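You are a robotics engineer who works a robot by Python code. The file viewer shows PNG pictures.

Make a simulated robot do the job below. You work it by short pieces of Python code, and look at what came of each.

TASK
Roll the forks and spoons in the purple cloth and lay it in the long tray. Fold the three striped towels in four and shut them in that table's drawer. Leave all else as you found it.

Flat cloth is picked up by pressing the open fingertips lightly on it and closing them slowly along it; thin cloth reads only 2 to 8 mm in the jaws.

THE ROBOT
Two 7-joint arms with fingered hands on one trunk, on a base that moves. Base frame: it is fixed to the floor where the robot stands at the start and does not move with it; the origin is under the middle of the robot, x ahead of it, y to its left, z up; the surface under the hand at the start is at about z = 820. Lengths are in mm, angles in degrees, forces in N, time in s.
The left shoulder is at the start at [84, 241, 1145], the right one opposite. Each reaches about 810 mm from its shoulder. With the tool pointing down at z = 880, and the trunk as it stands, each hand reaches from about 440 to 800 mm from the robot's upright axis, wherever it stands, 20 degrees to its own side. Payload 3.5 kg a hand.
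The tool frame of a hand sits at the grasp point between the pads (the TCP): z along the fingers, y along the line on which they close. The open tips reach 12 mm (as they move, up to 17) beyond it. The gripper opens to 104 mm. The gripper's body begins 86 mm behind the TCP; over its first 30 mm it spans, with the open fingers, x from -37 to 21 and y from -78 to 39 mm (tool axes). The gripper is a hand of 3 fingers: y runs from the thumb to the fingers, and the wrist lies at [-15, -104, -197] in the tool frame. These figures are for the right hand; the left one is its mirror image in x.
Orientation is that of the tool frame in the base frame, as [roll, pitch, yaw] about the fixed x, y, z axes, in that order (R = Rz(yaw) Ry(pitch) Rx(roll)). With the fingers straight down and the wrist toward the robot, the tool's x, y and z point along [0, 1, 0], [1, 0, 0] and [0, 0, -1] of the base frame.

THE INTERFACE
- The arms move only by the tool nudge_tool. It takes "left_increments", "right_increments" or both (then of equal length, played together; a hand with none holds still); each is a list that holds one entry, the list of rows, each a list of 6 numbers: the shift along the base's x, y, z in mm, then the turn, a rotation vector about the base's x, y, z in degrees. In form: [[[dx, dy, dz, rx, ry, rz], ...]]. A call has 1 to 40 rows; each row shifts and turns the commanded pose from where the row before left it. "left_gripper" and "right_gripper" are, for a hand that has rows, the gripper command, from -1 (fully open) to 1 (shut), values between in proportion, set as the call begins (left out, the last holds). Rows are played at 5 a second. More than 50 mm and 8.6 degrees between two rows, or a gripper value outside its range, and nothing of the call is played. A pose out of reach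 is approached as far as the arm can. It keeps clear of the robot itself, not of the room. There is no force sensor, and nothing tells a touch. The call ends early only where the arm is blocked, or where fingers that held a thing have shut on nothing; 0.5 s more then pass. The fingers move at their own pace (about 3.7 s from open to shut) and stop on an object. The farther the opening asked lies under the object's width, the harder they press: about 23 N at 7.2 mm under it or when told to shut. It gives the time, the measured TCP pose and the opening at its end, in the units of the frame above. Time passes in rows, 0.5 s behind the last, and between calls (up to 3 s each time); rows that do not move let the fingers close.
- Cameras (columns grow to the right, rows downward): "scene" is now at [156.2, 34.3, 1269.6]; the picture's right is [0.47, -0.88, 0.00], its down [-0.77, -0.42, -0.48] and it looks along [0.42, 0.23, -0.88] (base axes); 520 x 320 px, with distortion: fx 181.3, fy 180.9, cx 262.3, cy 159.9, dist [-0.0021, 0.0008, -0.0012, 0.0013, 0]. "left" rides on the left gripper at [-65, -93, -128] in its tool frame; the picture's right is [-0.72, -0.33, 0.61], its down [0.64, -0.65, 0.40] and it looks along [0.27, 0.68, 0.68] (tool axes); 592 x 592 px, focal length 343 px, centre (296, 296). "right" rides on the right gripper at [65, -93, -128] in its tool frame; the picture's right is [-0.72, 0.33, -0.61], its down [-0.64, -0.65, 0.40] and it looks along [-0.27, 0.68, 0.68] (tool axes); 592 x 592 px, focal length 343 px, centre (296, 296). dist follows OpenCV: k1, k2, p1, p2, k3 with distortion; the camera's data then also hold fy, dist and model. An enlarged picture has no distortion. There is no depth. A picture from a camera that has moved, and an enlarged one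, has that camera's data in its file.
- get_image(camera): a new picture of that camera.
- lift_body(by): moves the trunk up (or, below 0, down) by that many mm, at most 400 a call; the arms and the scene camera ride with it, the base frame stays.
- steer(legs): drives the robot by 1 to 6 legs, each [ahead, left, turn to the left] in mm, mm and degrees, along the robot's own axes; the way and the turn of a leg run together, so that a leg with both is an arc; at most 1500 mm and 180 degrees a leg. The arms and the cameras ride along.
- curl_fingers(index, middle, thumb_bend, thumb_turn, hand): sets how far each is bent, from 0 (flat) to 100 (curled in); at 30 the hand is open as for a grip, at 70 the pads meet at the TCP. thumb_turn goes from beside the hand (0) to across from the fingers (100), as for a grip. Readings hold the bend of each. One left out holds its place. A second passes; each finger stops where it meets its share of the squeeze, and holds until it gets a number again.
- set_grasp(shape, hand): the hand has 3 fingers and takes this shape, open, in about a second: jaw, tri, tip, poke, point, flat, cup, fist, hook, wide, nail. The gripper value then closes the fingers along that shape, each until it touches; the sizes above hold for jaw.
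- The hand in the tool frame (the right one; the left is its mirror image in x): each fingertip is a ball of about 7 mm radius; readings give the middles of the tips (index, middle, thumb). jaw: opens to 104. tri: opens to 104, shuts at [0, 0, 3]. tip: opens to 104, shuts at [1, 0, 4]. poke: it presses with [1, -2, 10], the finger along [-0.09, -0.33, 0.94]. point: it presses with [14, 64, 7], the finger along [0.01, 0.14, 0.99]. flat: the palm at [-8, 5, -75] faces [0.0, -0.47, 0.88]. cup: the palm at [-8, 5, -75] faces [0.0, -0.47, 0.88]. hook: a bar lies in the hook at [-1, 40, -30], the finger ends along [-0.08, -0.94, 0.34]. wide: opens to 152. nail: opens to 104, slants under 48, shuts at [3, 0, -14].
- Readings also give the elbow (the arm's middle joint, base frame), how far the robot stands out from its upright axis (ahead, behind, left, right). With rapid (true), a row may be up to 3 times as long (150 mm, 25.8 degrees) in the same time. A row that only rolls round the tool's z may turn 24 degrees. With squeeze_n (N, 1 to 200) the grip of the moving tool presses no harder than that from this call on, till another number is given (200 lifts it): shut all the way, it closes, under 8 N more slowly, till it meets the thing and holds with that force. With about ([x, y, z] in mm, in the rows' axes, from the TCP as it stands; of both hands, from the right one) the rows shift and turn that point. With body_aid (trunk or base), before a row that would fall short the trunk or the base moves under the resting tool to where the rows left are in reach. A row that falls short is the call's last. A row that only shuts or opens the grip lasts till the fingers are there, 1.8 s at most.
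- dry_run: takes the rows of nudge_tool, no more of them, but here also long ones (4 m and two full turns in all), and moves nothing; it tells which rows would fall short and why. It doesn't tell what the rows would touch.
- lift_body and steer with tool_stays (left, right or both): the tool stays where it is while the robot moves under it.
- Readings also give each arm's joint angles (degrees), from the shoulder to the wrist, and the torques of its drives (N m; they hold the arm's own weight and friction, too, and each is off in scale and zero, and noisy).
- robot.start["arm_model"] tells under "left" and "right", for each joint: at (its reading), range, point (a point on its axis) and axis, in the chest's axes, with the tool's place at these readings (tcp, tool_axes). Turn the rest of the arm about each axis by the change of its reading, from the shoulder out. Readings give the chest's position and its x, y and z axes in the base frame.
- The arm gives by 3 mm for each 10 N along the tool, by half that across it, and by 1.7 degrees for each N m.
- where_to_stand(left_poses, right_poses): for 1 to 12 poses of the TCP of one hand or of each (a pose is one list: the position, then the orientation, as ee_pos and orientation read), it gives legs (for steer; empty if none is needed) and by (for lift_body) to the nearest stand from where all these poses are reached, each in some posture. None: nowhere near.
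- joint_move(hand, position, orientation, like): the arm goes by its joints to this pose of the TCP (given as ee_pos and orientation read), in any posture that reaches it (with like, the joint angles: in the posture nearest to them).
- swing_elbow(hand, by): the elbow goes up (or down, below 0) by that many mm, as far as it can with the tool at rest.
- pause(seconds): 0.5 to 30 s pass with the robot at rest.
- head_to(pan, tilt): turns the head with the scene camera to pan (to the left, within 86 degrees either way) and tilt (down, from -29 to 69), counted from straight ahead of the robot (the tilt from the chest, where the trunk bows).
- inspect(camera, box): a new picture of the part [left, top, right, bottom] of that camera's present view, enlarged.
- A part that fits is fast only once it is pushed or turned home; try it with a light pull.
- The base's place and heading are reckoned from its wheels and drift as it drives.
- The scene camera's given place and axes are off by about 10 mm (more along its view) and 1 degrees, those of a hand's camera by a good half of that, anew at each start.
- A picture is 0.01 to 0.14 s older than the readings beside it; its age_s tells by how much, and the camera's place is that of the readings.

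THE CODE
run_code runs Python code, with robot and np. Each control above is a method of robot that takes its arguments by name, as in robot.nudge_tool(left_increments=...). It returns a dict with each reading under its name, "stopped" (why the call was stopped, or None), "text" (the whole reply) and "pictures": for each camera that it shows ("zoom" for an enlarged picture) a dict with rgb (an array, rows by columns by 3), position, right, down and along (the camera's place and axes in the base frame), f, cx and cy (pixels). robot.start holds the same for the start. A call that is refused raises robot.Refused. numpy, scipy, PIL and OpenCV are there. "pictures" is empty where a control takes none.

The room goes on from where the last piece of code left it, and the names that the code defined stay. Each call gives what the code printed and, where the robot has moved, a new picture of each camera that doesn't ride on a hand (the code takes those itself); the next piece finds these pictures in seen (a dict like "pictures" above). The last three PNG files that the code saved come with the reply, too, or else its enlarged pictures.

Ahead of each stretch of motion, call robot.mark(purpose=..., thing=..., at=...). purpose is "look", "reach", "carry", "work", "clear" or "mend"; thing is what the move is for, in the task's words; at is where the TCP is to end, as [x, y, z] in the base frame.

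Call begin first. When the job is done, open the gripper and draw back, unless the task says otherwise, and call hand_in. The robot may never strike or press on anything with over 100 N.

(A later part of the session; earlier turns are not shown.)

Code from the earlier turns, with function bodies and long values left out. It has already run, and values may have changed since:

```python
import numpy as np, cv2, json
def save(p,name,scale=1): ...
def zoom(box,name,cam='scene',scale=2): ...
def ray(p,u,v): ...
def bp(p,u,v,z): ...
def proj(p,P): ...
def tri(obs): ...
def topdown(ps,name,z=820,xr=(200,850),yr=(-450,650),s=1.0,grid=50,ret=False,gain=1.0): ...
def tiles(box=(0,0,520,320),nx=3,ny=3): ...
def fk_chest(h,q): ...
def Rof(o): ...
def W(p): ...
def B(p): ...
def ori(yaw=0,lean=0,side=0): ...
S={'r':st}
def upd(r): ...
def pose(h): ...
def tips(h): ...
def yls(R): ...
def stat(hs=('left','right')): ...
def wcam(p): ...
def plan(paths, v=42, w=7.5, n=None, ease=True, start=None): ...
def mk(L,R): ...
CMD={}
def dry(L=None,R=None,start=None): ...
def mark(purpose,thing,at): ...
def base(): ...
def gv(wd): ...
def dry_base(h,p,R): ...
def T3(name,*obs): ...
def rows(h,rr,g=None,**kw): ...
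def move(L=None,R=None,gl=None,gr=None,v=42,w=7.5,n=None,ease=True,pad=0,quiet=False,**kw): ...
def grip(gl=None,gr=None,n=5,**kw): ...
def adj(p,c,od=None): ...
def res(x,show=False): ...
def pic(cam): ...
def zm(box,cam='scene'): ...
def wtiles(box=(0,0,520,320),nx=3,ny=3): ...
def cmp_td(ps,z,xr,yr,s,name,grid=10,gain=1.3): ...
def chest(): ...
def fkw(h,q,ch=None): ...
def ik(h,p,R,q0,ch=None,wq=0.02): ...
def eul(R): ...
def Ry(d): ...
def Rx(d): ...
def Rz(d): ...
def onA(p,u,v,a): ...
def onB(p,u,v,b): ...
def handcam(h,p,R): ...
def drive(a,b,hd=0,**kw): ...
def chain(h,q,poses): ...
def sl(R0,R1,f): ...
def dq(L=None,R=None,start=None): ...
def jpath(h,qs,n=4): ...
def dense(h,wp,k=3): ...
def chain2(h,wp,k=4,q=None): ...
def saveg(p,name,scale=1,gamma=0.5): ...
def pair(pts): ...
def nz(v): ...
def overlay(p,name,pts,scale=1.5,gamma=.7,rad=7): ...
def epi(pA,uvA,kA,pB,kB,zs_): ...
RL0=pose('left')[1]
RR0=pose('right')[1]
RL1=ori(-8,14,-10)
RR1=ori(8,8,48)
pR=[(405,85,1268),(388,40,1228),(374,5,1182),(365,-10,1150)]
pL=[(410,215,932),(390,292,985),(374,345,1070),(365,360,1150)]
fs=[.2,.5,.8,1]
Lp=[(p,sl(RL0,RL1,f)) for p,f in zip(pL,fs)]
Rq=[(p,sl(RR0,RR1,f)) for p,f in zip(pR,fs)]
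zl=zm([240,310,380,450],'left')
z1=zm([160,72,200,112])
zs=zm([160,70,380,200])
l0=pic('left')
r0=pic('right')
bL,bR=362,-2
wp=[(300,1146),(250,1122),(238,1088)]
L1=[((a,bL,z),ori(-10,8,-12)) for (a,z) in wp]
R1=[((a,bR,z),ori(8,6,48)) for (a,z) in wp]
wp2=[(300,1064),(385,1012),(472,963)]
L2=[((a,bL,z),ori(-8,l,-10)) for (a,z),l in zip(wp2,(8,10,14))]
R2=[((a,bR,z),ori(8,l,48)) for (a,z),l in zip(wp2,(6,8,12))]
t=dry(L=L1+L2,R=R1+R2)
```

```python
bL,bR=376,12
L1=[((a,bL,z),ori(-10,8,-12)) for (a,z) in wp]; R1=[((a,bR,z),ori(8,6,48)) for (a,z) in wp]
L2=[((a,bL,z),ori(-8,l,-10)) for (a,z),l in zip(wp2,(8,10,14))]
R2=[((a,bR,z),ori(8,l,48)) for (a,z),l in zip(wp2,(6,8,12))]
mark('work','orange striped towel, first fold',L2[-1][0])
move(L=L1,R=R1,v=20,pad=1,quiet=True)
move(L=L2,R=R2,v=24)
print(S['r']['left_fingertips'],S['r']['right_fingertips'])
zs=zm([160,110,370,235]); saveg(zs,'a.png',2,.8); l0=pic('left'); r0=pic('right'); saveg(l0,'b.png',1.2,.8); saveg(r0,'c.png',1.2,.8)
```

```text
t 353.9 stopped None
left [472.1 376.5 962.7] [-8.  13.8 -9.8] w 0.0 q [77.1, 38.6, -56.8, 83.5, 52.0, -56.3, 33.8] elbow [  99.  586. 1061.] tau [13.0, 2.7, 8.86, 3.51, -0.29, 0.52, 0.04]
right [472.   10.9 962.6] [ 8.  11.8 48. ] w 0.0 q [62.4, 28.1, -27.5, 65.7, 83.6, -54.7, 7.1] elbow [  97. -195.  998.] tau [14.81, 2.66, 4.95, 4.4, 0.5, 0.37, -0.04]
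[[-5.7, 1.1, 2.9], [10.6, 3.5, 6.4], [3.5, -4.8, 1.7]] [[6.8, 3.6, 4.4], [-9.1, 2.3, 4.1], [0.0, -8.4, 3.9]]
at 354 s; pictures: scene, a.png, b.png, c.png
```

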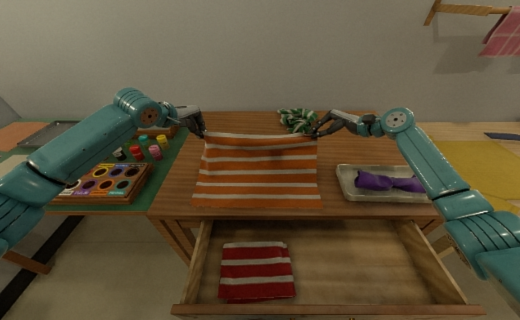

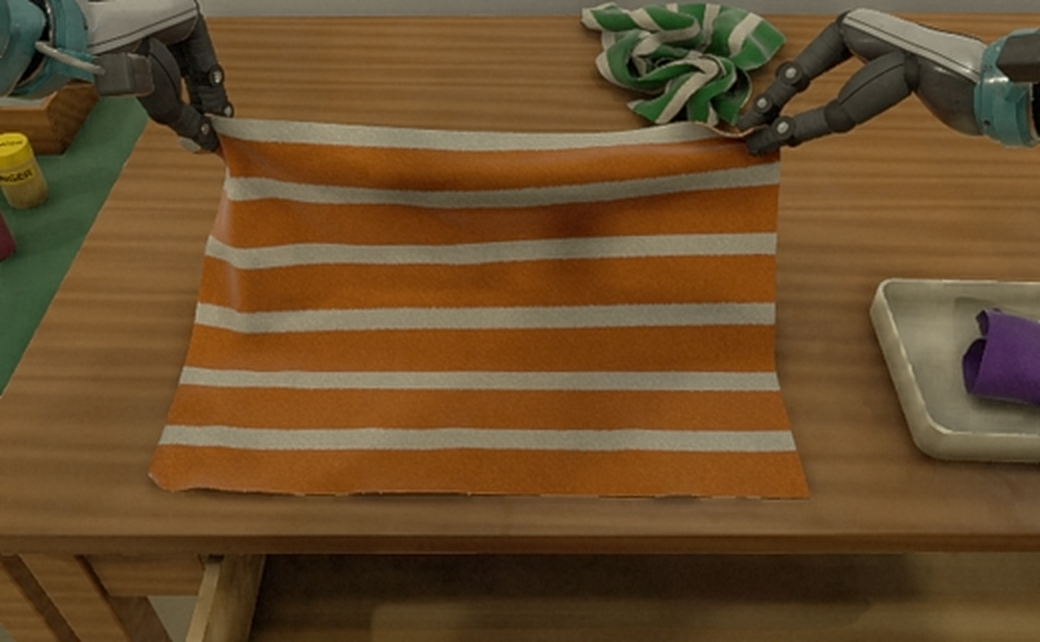

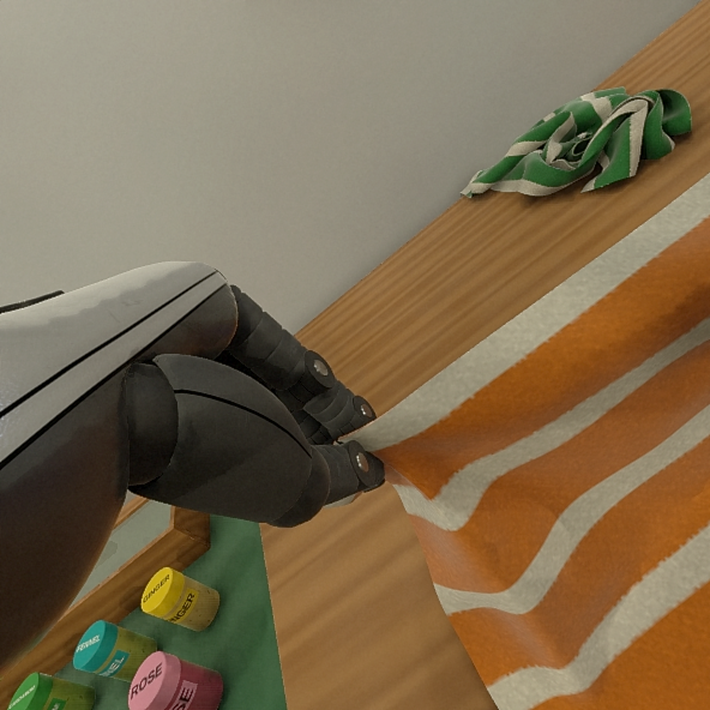

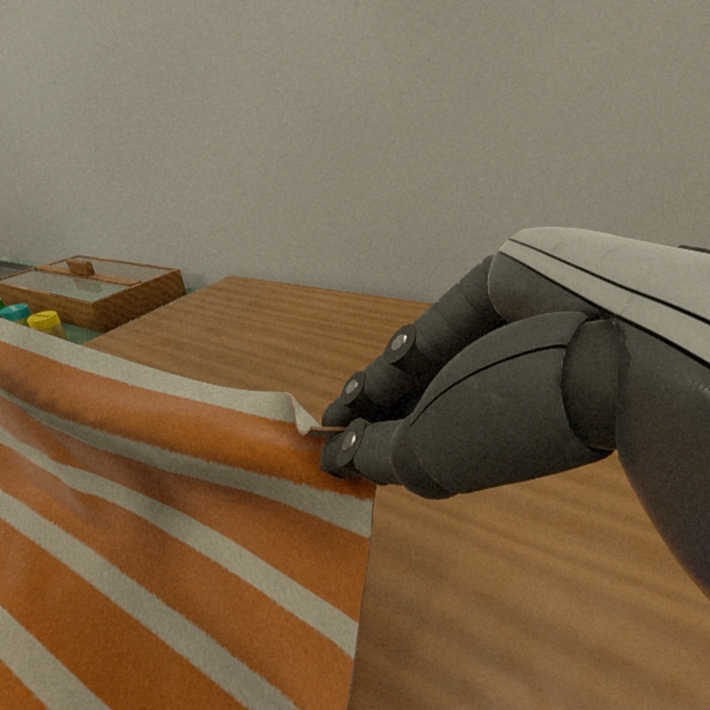

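```python
gL=zm([370,40,590,200],'left'); gC=zm([268,98,328,142])
cL=bp(zs,143/2,489/2,823); cR=bp(zs,808/2,498/2,823); print(cL,cR,np.linalg.norm(cL-cR))
for u,v in [(159,443),(163,426),(179,384),(795,451),(791,432),(779,390)]: print(np.round(bp(zs,u/2,v/2,823)))
eL=cL+[22,-32,0]; eR=cR+[22,17,0]; print(eL,eR,np.linalg.norm(eL-eR))
def foldpath(p0,e,zend):
    f=[(0.30,961),(0.64,929),(0.90,880),(1,zend)]
    return [np.array([p0[0]+(e[0]-p0[0])*k,p0[1]+(e[1]-p0[1])*min(1,k*1.2),z]) for k,z in f]
Lw=list(zip(foldpath(CMD['left'][0],eL,844),[ori(-8,16,-10),ori(-8,20,-10),ori(-8,25,-10),ori(-8,28,-10)]))
Rw=list(zip(foldpath(CMD['right'][0],eR,846),[ori(8,14,47),ori(8,17,46),ori(8,21,45),ori(8,24,44)]))
chain2('left',Lw,2); chain2('right',Rw,2)
t=dry(L=Lw,R=Rw)
```

```text
[286.60160045 408.37354776 823.        ] [279.19144604  -3.16312947 823.        ] 411.6033856767305
[321. 408. 823.]
[335. 410. 823.]
[371. 409. 823.]
[314.  -3. 823.]
[329.  -4. 823.]
[364.  -4. 823.]
[308.60160045 376.37354776 823.        ] [301.19144604  13.83687053 823.        ] 362.61240013439783
[423. 376. 961.] [ -8.  16. -10.] q [ 71.  47. -55. 100.  47. -58.  43.] err 0.0 el [  67.  618. 1051.] wr [ 278.  446. 1116.]
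[367. 376. 929.] [ -8.  20. -10.] q [ 60.  55. -54. 116.  34. -54.  55.] err 0.0 el [  21.  648. 1032.] wr [ 212.  448. 1073.]
[325. 376. 880.] [ -8.  25. -10.] q [ 44.  59. -52. 123.  14. -47.  66.] err 0.0 el [ -26.  661. 1008.] wr [ 158.  449. 1010.]
[309. 376. 844.] [ -8.  28. -10.] q [ 33.  58. -50. 123.  -1. -42.  72.] err 0.0 el [-50. 659. 988.] wr [135. 450. 964.]
[421.  13. 961.] [ 8. 14. 47.] q [ 52.  35. -26.  86.  80. -51.  17.] err 0.0 el [  55. -229.  973.] wr [ 312. -159. 1055.]
[363.  13. 929.] [ 8. 17. 46.] q [ 37.  41. -23. 101.  76. -44.  20.] err 0.0 el [  -3. -256.  948.] wr [ 249. -157. 1019.]
[318.  14. 880.] [ 8. 21. 45.] q [ 23.  43. -20. 108.  76. -33.  13.] err 0.0 el [ -58. -265.  930.] wr [ 197. -155.  963.]
[301.  14. 846.] [ 8. 24. 44.] q [ 16.  43. -21. 108.  79. -27.   3.] err 0.0 el [ -83. -263.  921.] wr [ 174. -153.  924.]
every row is in reach
left fingertips at the last pose, as now bent (base frame): [[219.0, 429.0, 842.0], [224.0, 445.0, 839.0], [214.0, 438.0, 839.0]]
right fingertips at the last pose, as now bent (base frame): [[289.0, 89.0, 850.0], [298.0, 80.0, 839.0], [284.0, 81.0, 841.0]]
at 354 s; pictures: scene, 640_zoom.png, 641_zoom.png
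```

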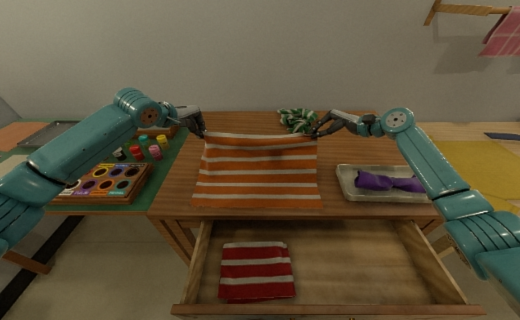

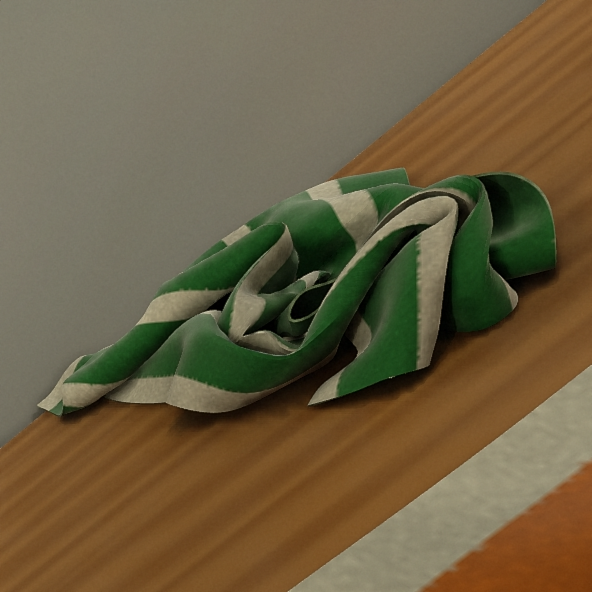

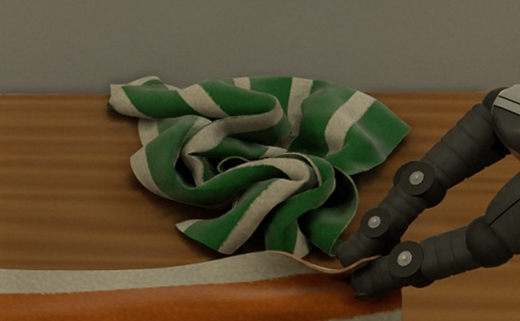

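```python
mark('work','orange striped towel, first fold',Lw[-1][0])
move(L=Lw,R=Rw,v=22,quiet=True)
zs=zm([160,140,370,265]); saveg(zs,'b.png',2,.8)
pl,Rl=CMD['left']; pr,Rr=CMD['right']
L3=[(pl-14*Rl[:,2]+[0,0,2],Rl),(pl-45*Rl[:,2]+[6,0,14],ori(-14,20,-10))]
R3=[(pr-14*Rr[:,2]+[0,0,2],Rr),(pr-45*Rr[:,2]+[4,0,22],ori(14,16,40))]
t=dry(L=L3,R=R3)
if 'every row' in t:
    mark('clear','orange striped towel',L3[-1][0])
    move(L=[(pl+[0,0,2],Rl)],R=[(pr+[0,0,2],Rr)],gl=gv(20),gr=gv(20),n=4,quiet=True)
    move(L=L3,R=R3,v=20)
    zs=zm([160,140,370,265]); saveg(zs,'a.png',2,.8)
```

```text
every row is in reach
left fingertips at the last pose, as now bent (base frame): [[203.0, 436.0, 895.0], [209.0, 452.0, 891.0], [199.0, 446.0, 893.0]]
right fingertips at the last pose, as now bent (base frame): [[292.0, 56.0, 900.0], [300.0, 46.0, 890.0], [286.0, 47.0, 893.0]]
t 361.3 stopped None
left [294.4 386.8 897.3] [-13.9  19.9 -10.2] w 20.3 q [50.5, 67.5, -55.9, 127.5, 29.7, -43.6, 59.2] elbow [ -36.  684. 1051.] tau [7.15, 7.03, 8.54, 2.99, -0.57, 0.46, 0.12]
right [296.2 -20.2 897.7] [13.7 15.9 40. ] w 20.9 q [25.2, 53.6, -20.4, 110.7, 83.8, -39.7, 12.9] elbow [ -58. -303.  972.] tau [6.86, 6.97, 5.98, 3.28, 0.26, 0.7, -0.04]
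at 361 s; pictures: scene, b.png, a.png
```

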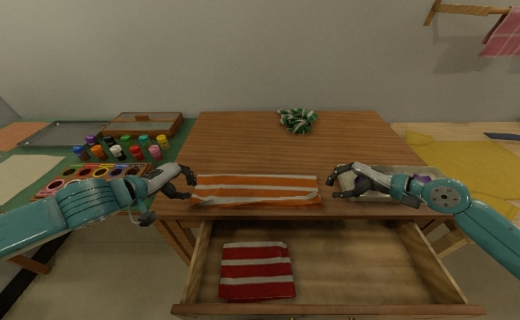

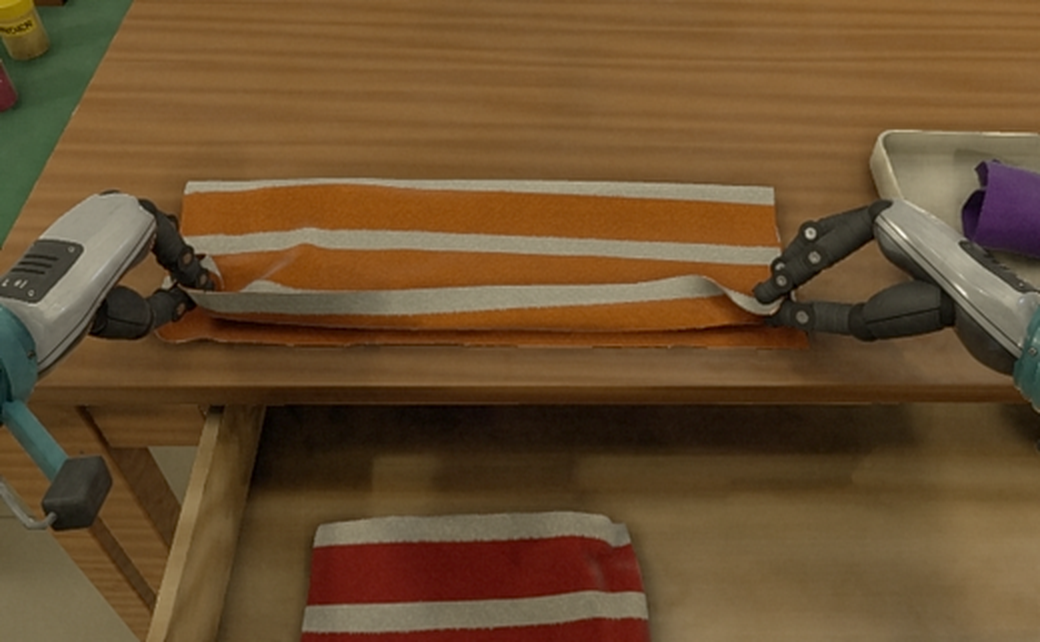

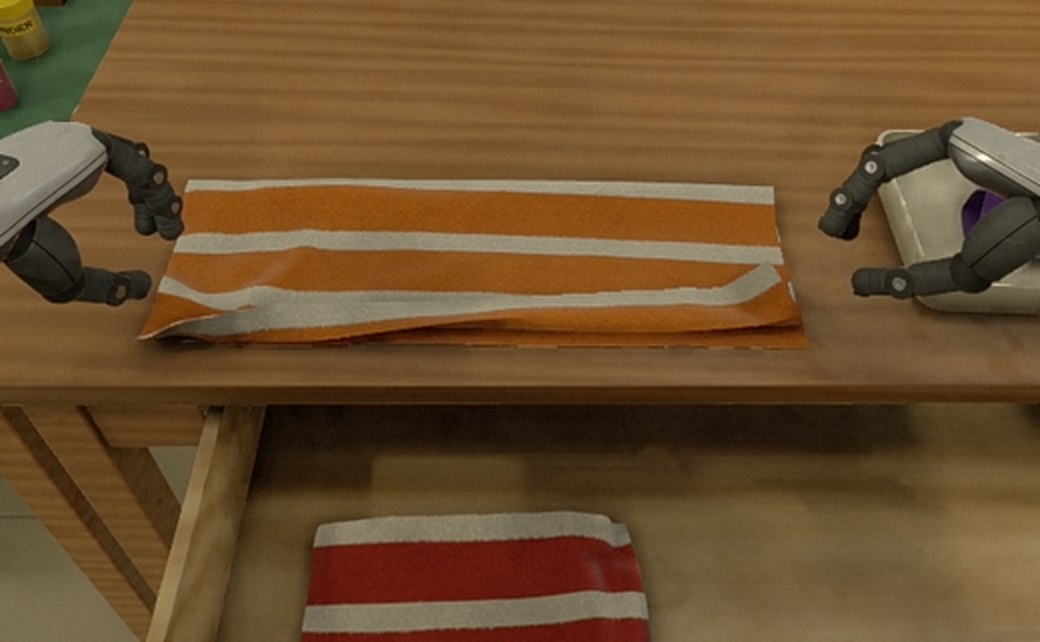

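```python
zs=zm([180,165,335,215]); saveg(zs,'a.png',2.5,.8); l0=pic('left'); r0=pic('right'); saveg(l0,'b.png',1.5,.8); saveg(r0,'c.png',1.5,.8)
```

```text
at 361 s; pictures: a.png, b.png, c.png
```

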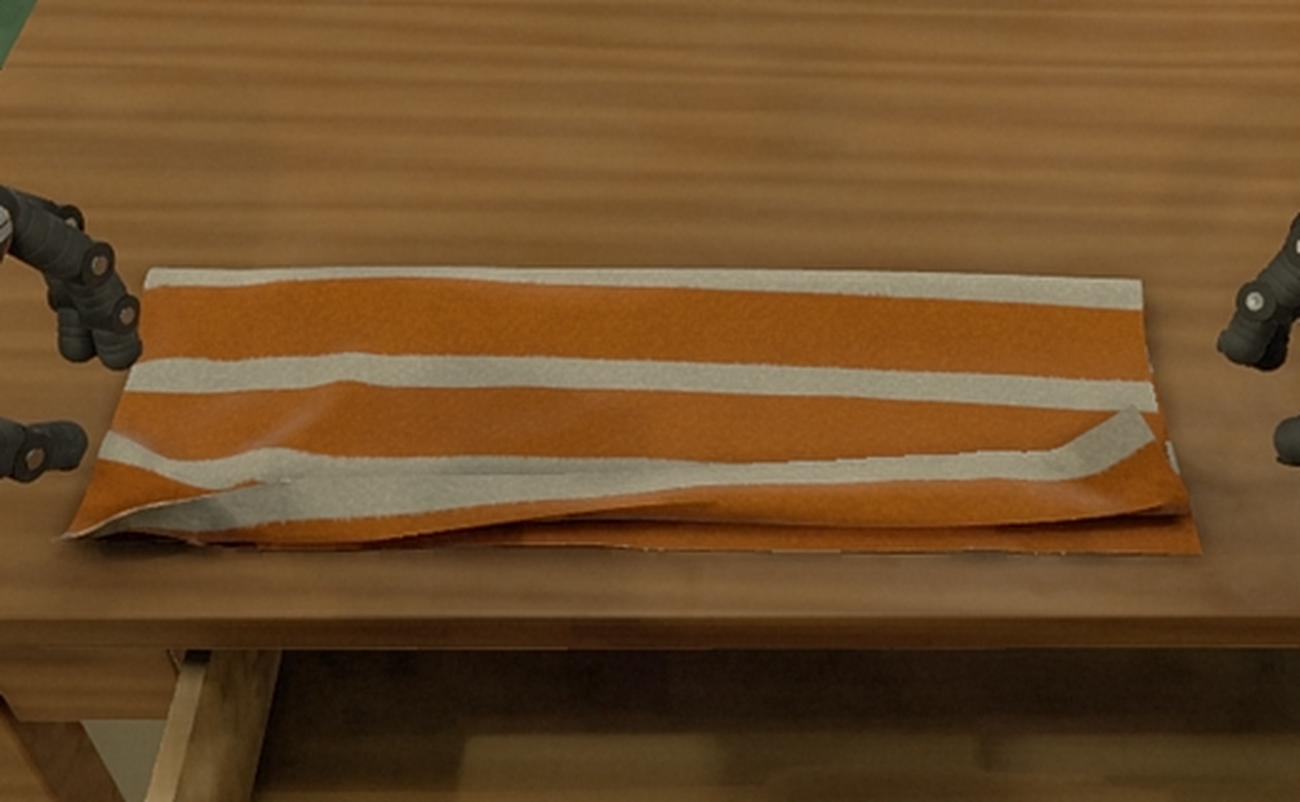

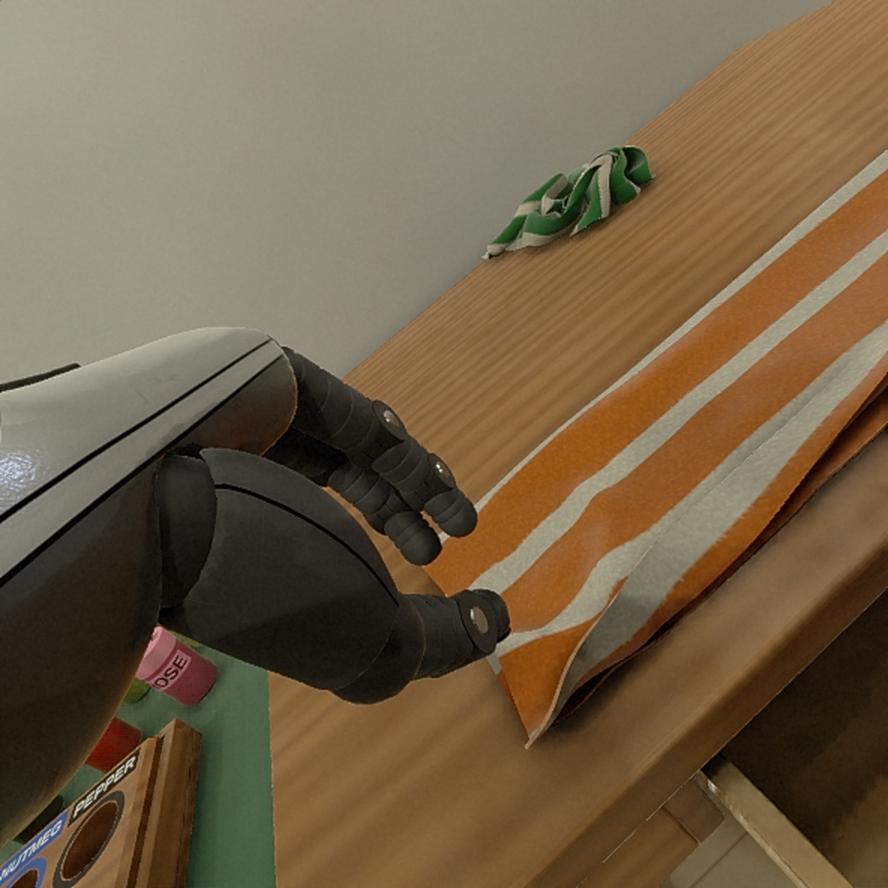

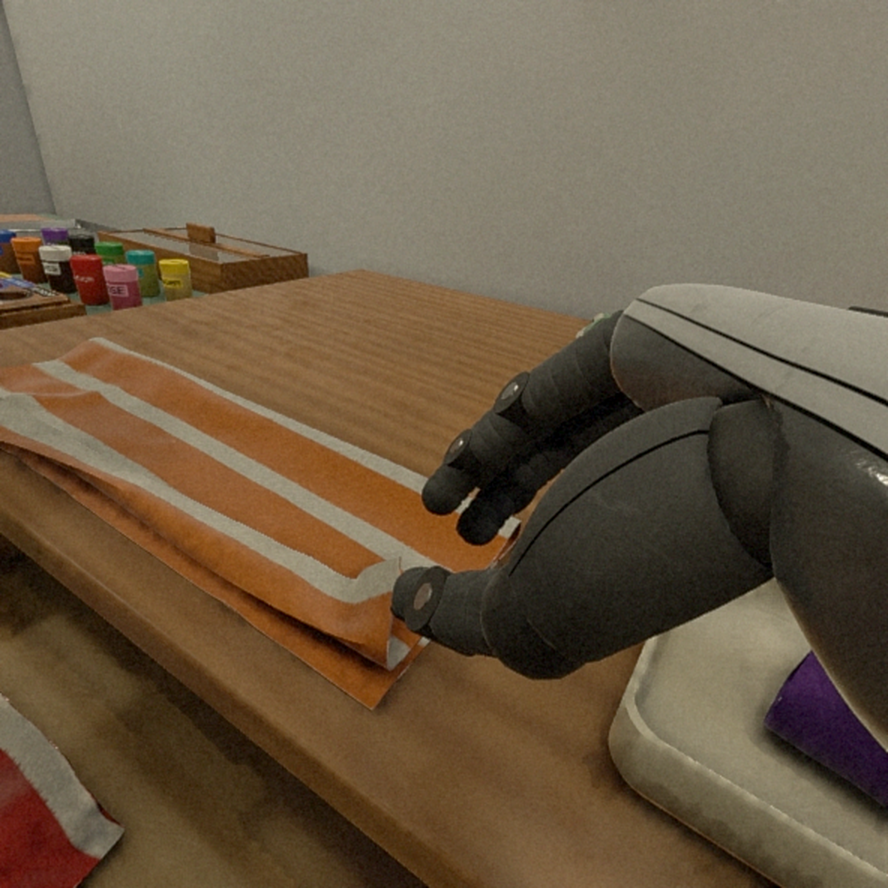

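```python
zr=zm([200,340,340,480],'right'); zl=zm([320,380,460,520],'left'); saveg(zr,'a.png',1.5,.7); saveg(zl,'b.png',1.5,.7)
T3('Rcorner',(zs,1133,405,2.5),(r0,400,557,1.5)); T3('R wb',(zs,1155,440,2.5),(r0,391,592,1.5)); T3('R fold',(zs,1187,503,2.5),(r0,388,667,1.5)); T3('R kink',(zs,1052,451,2.5),(r0,354,578,1.5)); T3('low corner',(zs,1201,555,2.5),(r0,372,710,1.5))
T3('Lcorner',(zs,55,540,2.5),(l0,526,748,1.5)); T3('L white',(zs,99,457,2.5),(l0,497,657,1.5)); T3('L hem',(zs,290,480,2.5),(l0,650,549,1.5))
```

```text
Rcorner [325.5  16.2 850.8] [0.1, 0.1]
R wb [312.   10.  845.9] [0.9, 0.9]
R fold [295.9  -2.1 827.5] [2.0, 2.0]
R kink [325.6  42.1 823.2] [0.3, 0.3]
low corner [281.2  -5.3 819. ] [0.5, 0.5]
Lcorner [283.1 412.7 828. ] [0.1, 0.1]
L white [312.3 402.4 838.4] [0.0, 0.0]
L hem [303.7 329.7 835.6] [0.1, 0.1]
at 361 s; pictures: a.png, b.png
```

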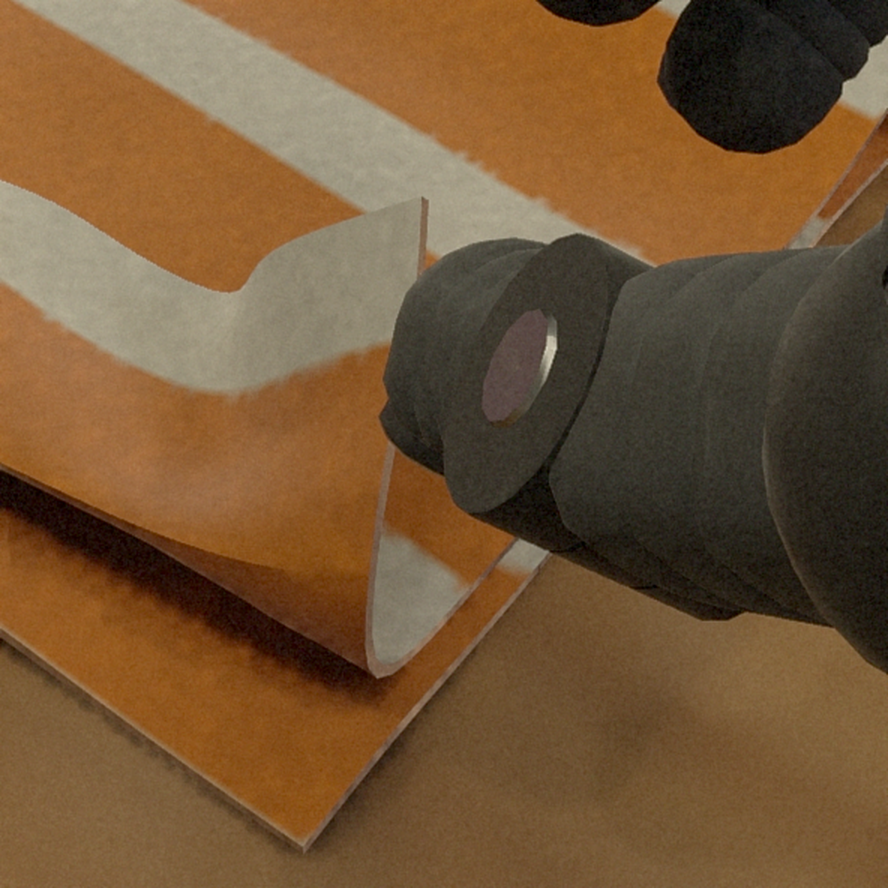

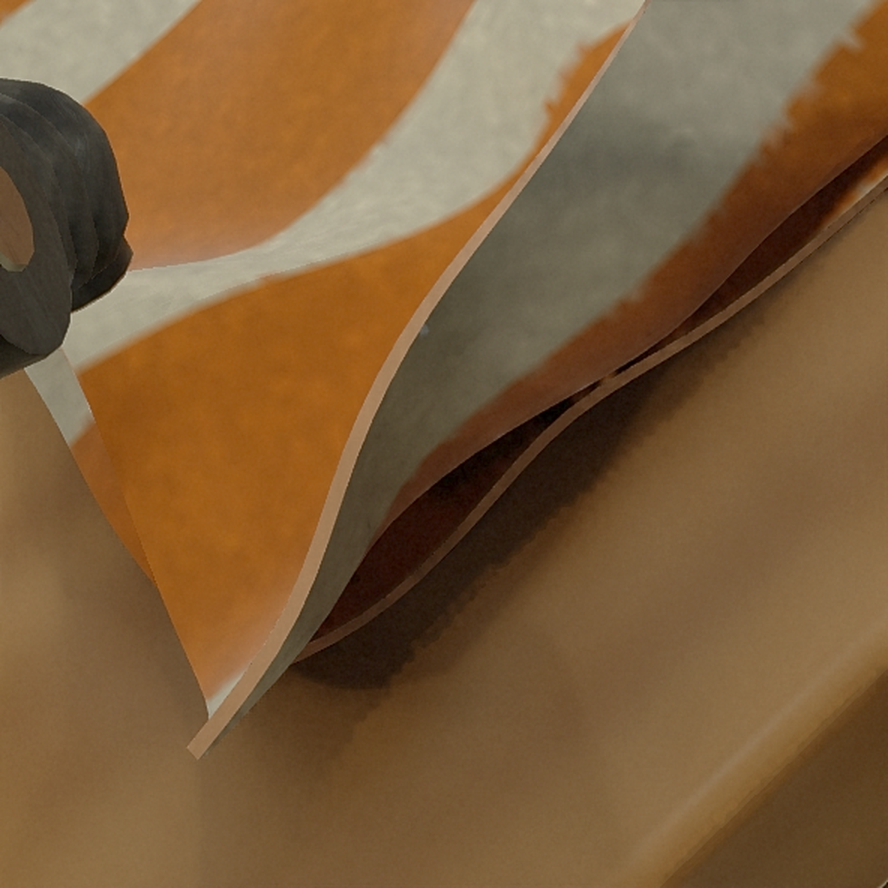

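```python
def curve3(pA,ptsA,kA,pB,polyB,kB,zr_=(815,900)):
    polyB=np.array(polyB,float); out=[]
    dn=np.vstack([np.linspace(polyB[i],polyB[i+1],40) for i in range(len(polyB)-1)])
    for u,v in ptsA:
        best=None
        for z in np.arange(zr_[0],zr_[1],0.25):
            P=bp(pA,u/kA,v/kA,z); q=np.array(proj(pB,P))*kB; d=np.linalg.norm(dn-q,axis=1).min()
            if best is None or d<best[0]: best=(d,P)
        print(np.round(best[1],1),round(best[0],1)); out.append(best[1])
    return out
z2=zm([182,185,232,212]); saveg(z2,'a.png',2,.7)
print(z2['rgb'].shape)
```

```text
(321, 520, 3)
at 361 s; pictures: a.png
```

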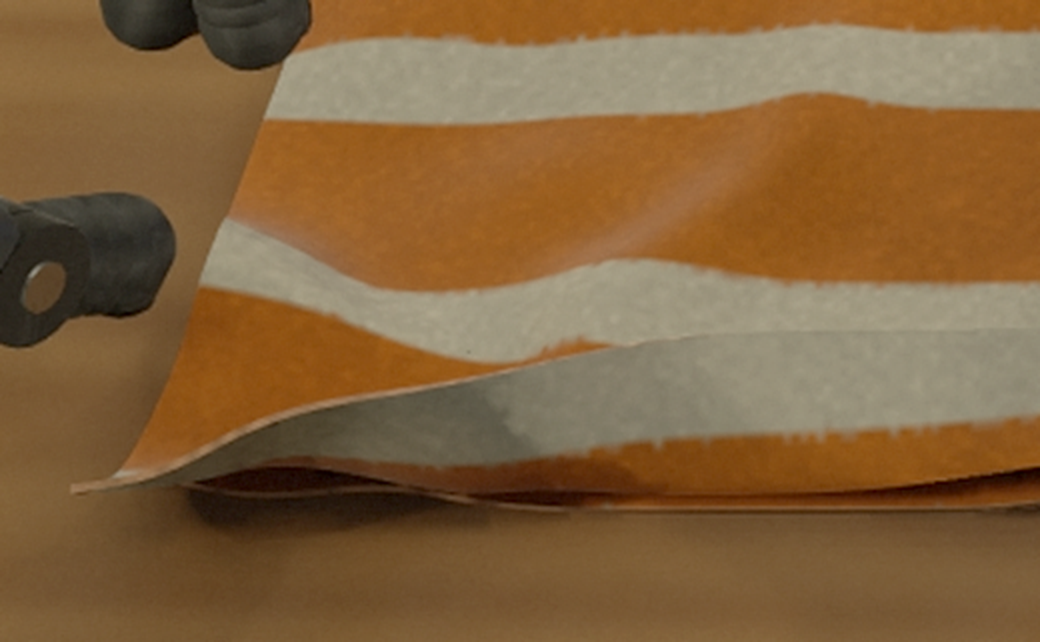

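```python
polyL=[(192,752),(262,660),(305,585),(332,510),(362,420),(400,350),(450,275),(510,200),(570,120),(640,10)]
print('raw edge'); E=curve3(z2,[(72,489),(160,470),(230,435),(310,405),(400,390),(500,370),(600,350)],2,zl,polyL,1.5)
print('white/orange'); curve3(z2,[(300,455),(400,463),(500,462),(600,450)],2,zl,[(365,545),(400,490),(450,440),(540,365),(640,290),(720,205),(790,110),(860,20)],1.5)
print('lower edge'); curve3(z2,[(190,487),(260,495),(380,491),(500,508)],2,zl,[(295,660),(385,605),(470,525),(545,440),(610,385),(720,320),(880,190)],1.5)
```

```text
raw edge
[251.6 392.1 875.8] 0.3
[272.3 394.  849. ] 0.2
[276.4 384.6 851.5] 0.3
[287.7 378.6 842.2] 12.7
[309.  377.2 815.2] 1.3
[312.9 362.7 815. ] 2.7
[303.1 341.3 834. ] 3.1
white/orange
[292.7 386.4 822.2] 4.2
[286.9 368.4 828.8] 0.7
[296.2 358.8 815. ] 0.5
[278.1 333.8 845. ] 3.0
lower edge
[288.1 402.  820.8] 0.6
[290.5 393.7 815. ] 0.6
[286.9 373.1 821.5] 0.4
[284.4 354.8 820.8] 0.3
at 361 s; pictures: none, as the robot has not moved
```

```python
RRm=ori(-58,-6,17); PR=np.array([312.5,18.5,838.3]); TR=PR-3.5*RRm[:,2]
RLm=ori(-6,0,0); TL=np.array([293.5,363,837.3])
Rw=[(TR+[-6,-16,42],sl(pose('right')[1],RRm,.75)),(TR+[0,-2,20],RRm),(TR,RRm)]
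Lw=[(TL+[2,8,42],sl(pose('left')[1],RLm,.75)),(TL+[0,0,20],RLm),(TL,RLm)]
chain2('right',Rw,3); chain2('left',Lw,2)
t=dry(L=Lw,R=Rw)
if 'every row' in t:
    mark('mend','orange striped towel, curled hem',TR)
    move(L=Lw,R=Rw,gl=gv(26),gr=gv(24),v=18,w=8)
    print(np.round(tips('left'),1),np.round(tips('right'),1))
    zr=zm([190,270,390,470],'right'); saveg(zr,'b.png',1.3,.7); zl=zm([202,270,402,470],'left'); saveg(zl,'c.png',1.3,.7); zs=zm([180,165,335,215]); saveg(zs,'a.png',2.5,.8)
```

```text
[306.   2. 884.] [-39.  -4.  25.] q [  35.   23.  -27.  125.    8. -102.   81.] err 0.0 el [   7. -171.  899.] wr [ 172.  -14. 1062.]
[312.  16. 862.] [-58.  -6.  17.] q [  37.    5.  -27.  113.  -15. -115.   81.] err 0.0 el [ 23. -78. 887.] wr [ 206.   49. 1056.]
[312.  18. 842.] [-58.  -6.  17.] q [  34.    5.  -27.  111.  -16. -112.   83.] err 0.0 el [ 13. -79. 881.] wr [ 206.   51. 1036.]
[296. 371. 879.] [-8.  5. -3.] q [ 61.  54. -61. 123.  37. -72.  57.] err 0.0 el [  26.  644. 1032.] wr [ 180.  413. 1066.]
[294. 363. 857.] [-6. -0.  0.] q [ 62.  48. -63. 120.  36. -79.  58.] err 0.0 el [  44.  624. 1022.] wr [ 191.  389. 1055.]
[294. 363. 837.] [-6. -0.  0.] q [ 60.  48. -64. 118.  34. -76.  58.] err 0.0 el [  39.  623. 1014.] wr [ 191.  389. 1035.]
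every row is in reach
left fingertips at the last pose, as now bent (base frame): [[224.0, 415.0, 833.0], [222.0, 432.0, 833.0], [189.0, 417.0, 834.0]]
right fingertips at the last pose, as now bent (base frame): [[317.0, 80.0, 838.0], [305.0, 69.0, 833.0], [288.0, 101.0, 841.0]]
t 364.3 stopped None
left [293.9 363.2 837.7] [-6.1 -0.  -0.2] w 24.9 q [59.8, 48.2, -63.4, 118.4, 34.0, -76.3, 57.8] elbow [  38.  623. 1012.] tau [9.38, 3.83, 8.36, 3.87, -0.56, 0.22, 0.06]
right [311.6  16.8 841.3] [-58.   -6.   16.8] w 24.6 q [49.6, 23.9, -49.5, 111.1, 11.1, -112.9, 109.9] elbow [  61. -168.  937.] tau [10.25, 1.28, 4.71, 3.68, -0.6, 0.02, -0.04]
[[312.7 355.4 833.9]
 [315.3 372.  834. ]
 [273.1 365.8 835. ]] [[327.5   4.9 836.7]
 [312.8  -3.3 831.8]
 [302.1  33.9 840.1]]
at 364 s; pictures: scene, b.png, c.png, a.png
```

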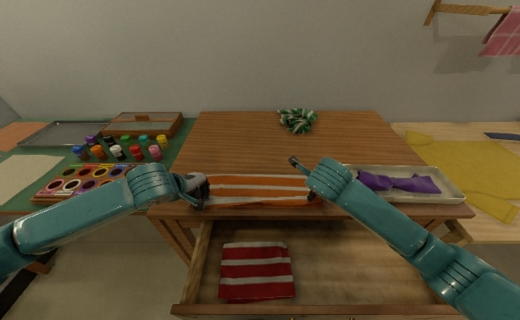

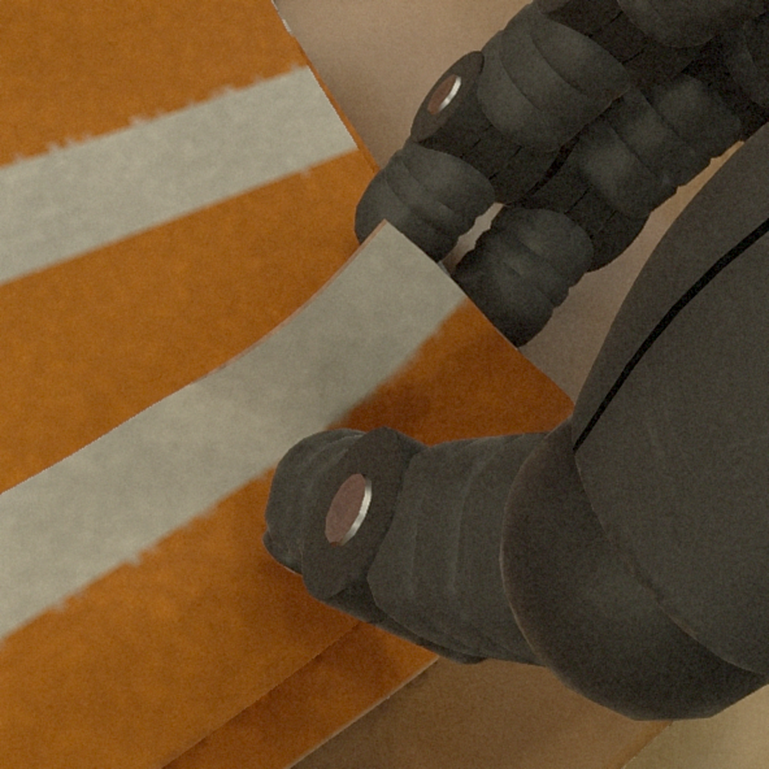

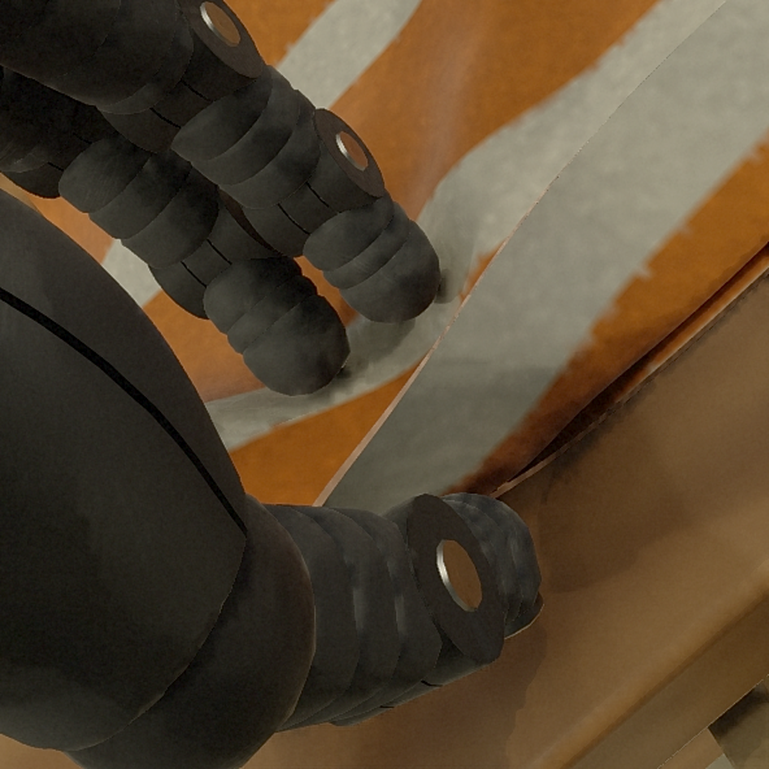

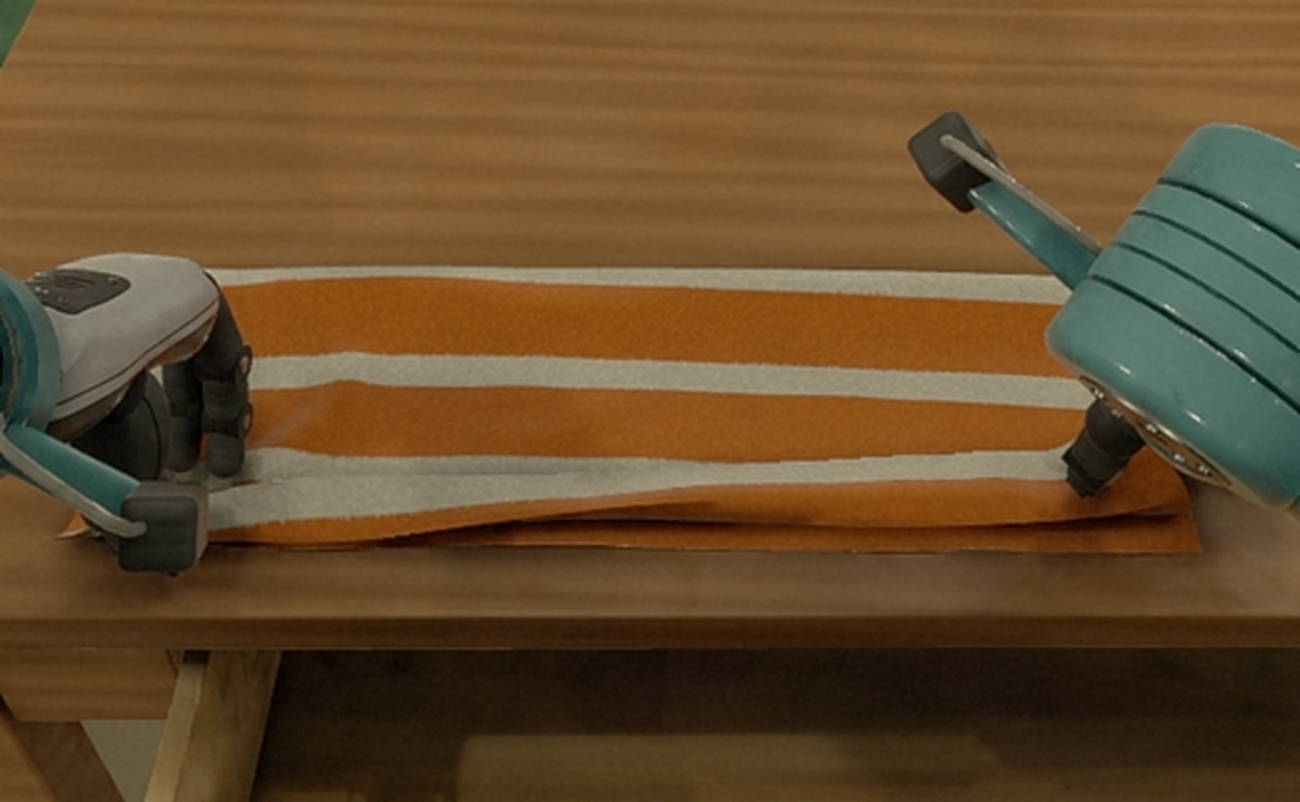

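```python
move(L=[(TL+[0,0,-0.3],RLm)],R=[(TR+[0,3,1.5],RRm)],gl=1,gr=1,n=4,pad=2,squeeze_n=23,quiet=True)
print(S['r']['left_fingertips'],S['r']['right_fingertips'])
move(L=[(TL+[8,0,38],RLm)],R=[(TR+[-6,2,36],sl(RRm,ori(8,5,45),.35))],v=16,w=7)
print(S['r']['left_fingertips'],S['r']['right_fingertips'])
r0=pic('right'); saveg(r0,'b.png',1.3,.7); l0=pic('left'); saveg(l0,'c.png',1.3,.7); zs=zm([180,155,335,215]); saveg(zs,'a.png',2.5,.8)
```

```text
[[-7.0, 3.8, 5.5], [10.8, -0.9, 1.1], [-0.1, -5.8, 3.7]] [[6.2, -1.7, 3.1], [-10.9, 2.2, 5.5], [-2.1, -6.9, 2.8]]
t 368.5 stopped None
left [301.6 363.7 875. ] [-6.1 -0.  -0.2] w 0.0 q [64.9, 48.1, -62.0, 119.0, 39.3, -79.9, 56.7] elbow [  50.  623. 1029.] tau [9.88, 2.47, 8.33, 2.88, -0.6, 0.19, 0.02]
right [306.   19.1 877.7] [-34.3  -6.1  28.2] w 0.0 q [44.2, 37.0, -41.9, 123.6, 22.4, -91.7, 96.9] elbow [  25. -231.  948.] tau [8.74, 3.55, 5.3, 3.42, -0.46, 0.33, -0.02]
[[-7.0, 3.8, 5.5], [10.8, -0.9, 1.1], [-0.1, -5.8, 3.7]] [[6.2, -1.7, 3.1], [-12.7, 2.5, 4.5], [-2.9, -6.3, 3.1]]
at 369 s; pictures: scene, b.png, c.png, a.png
```

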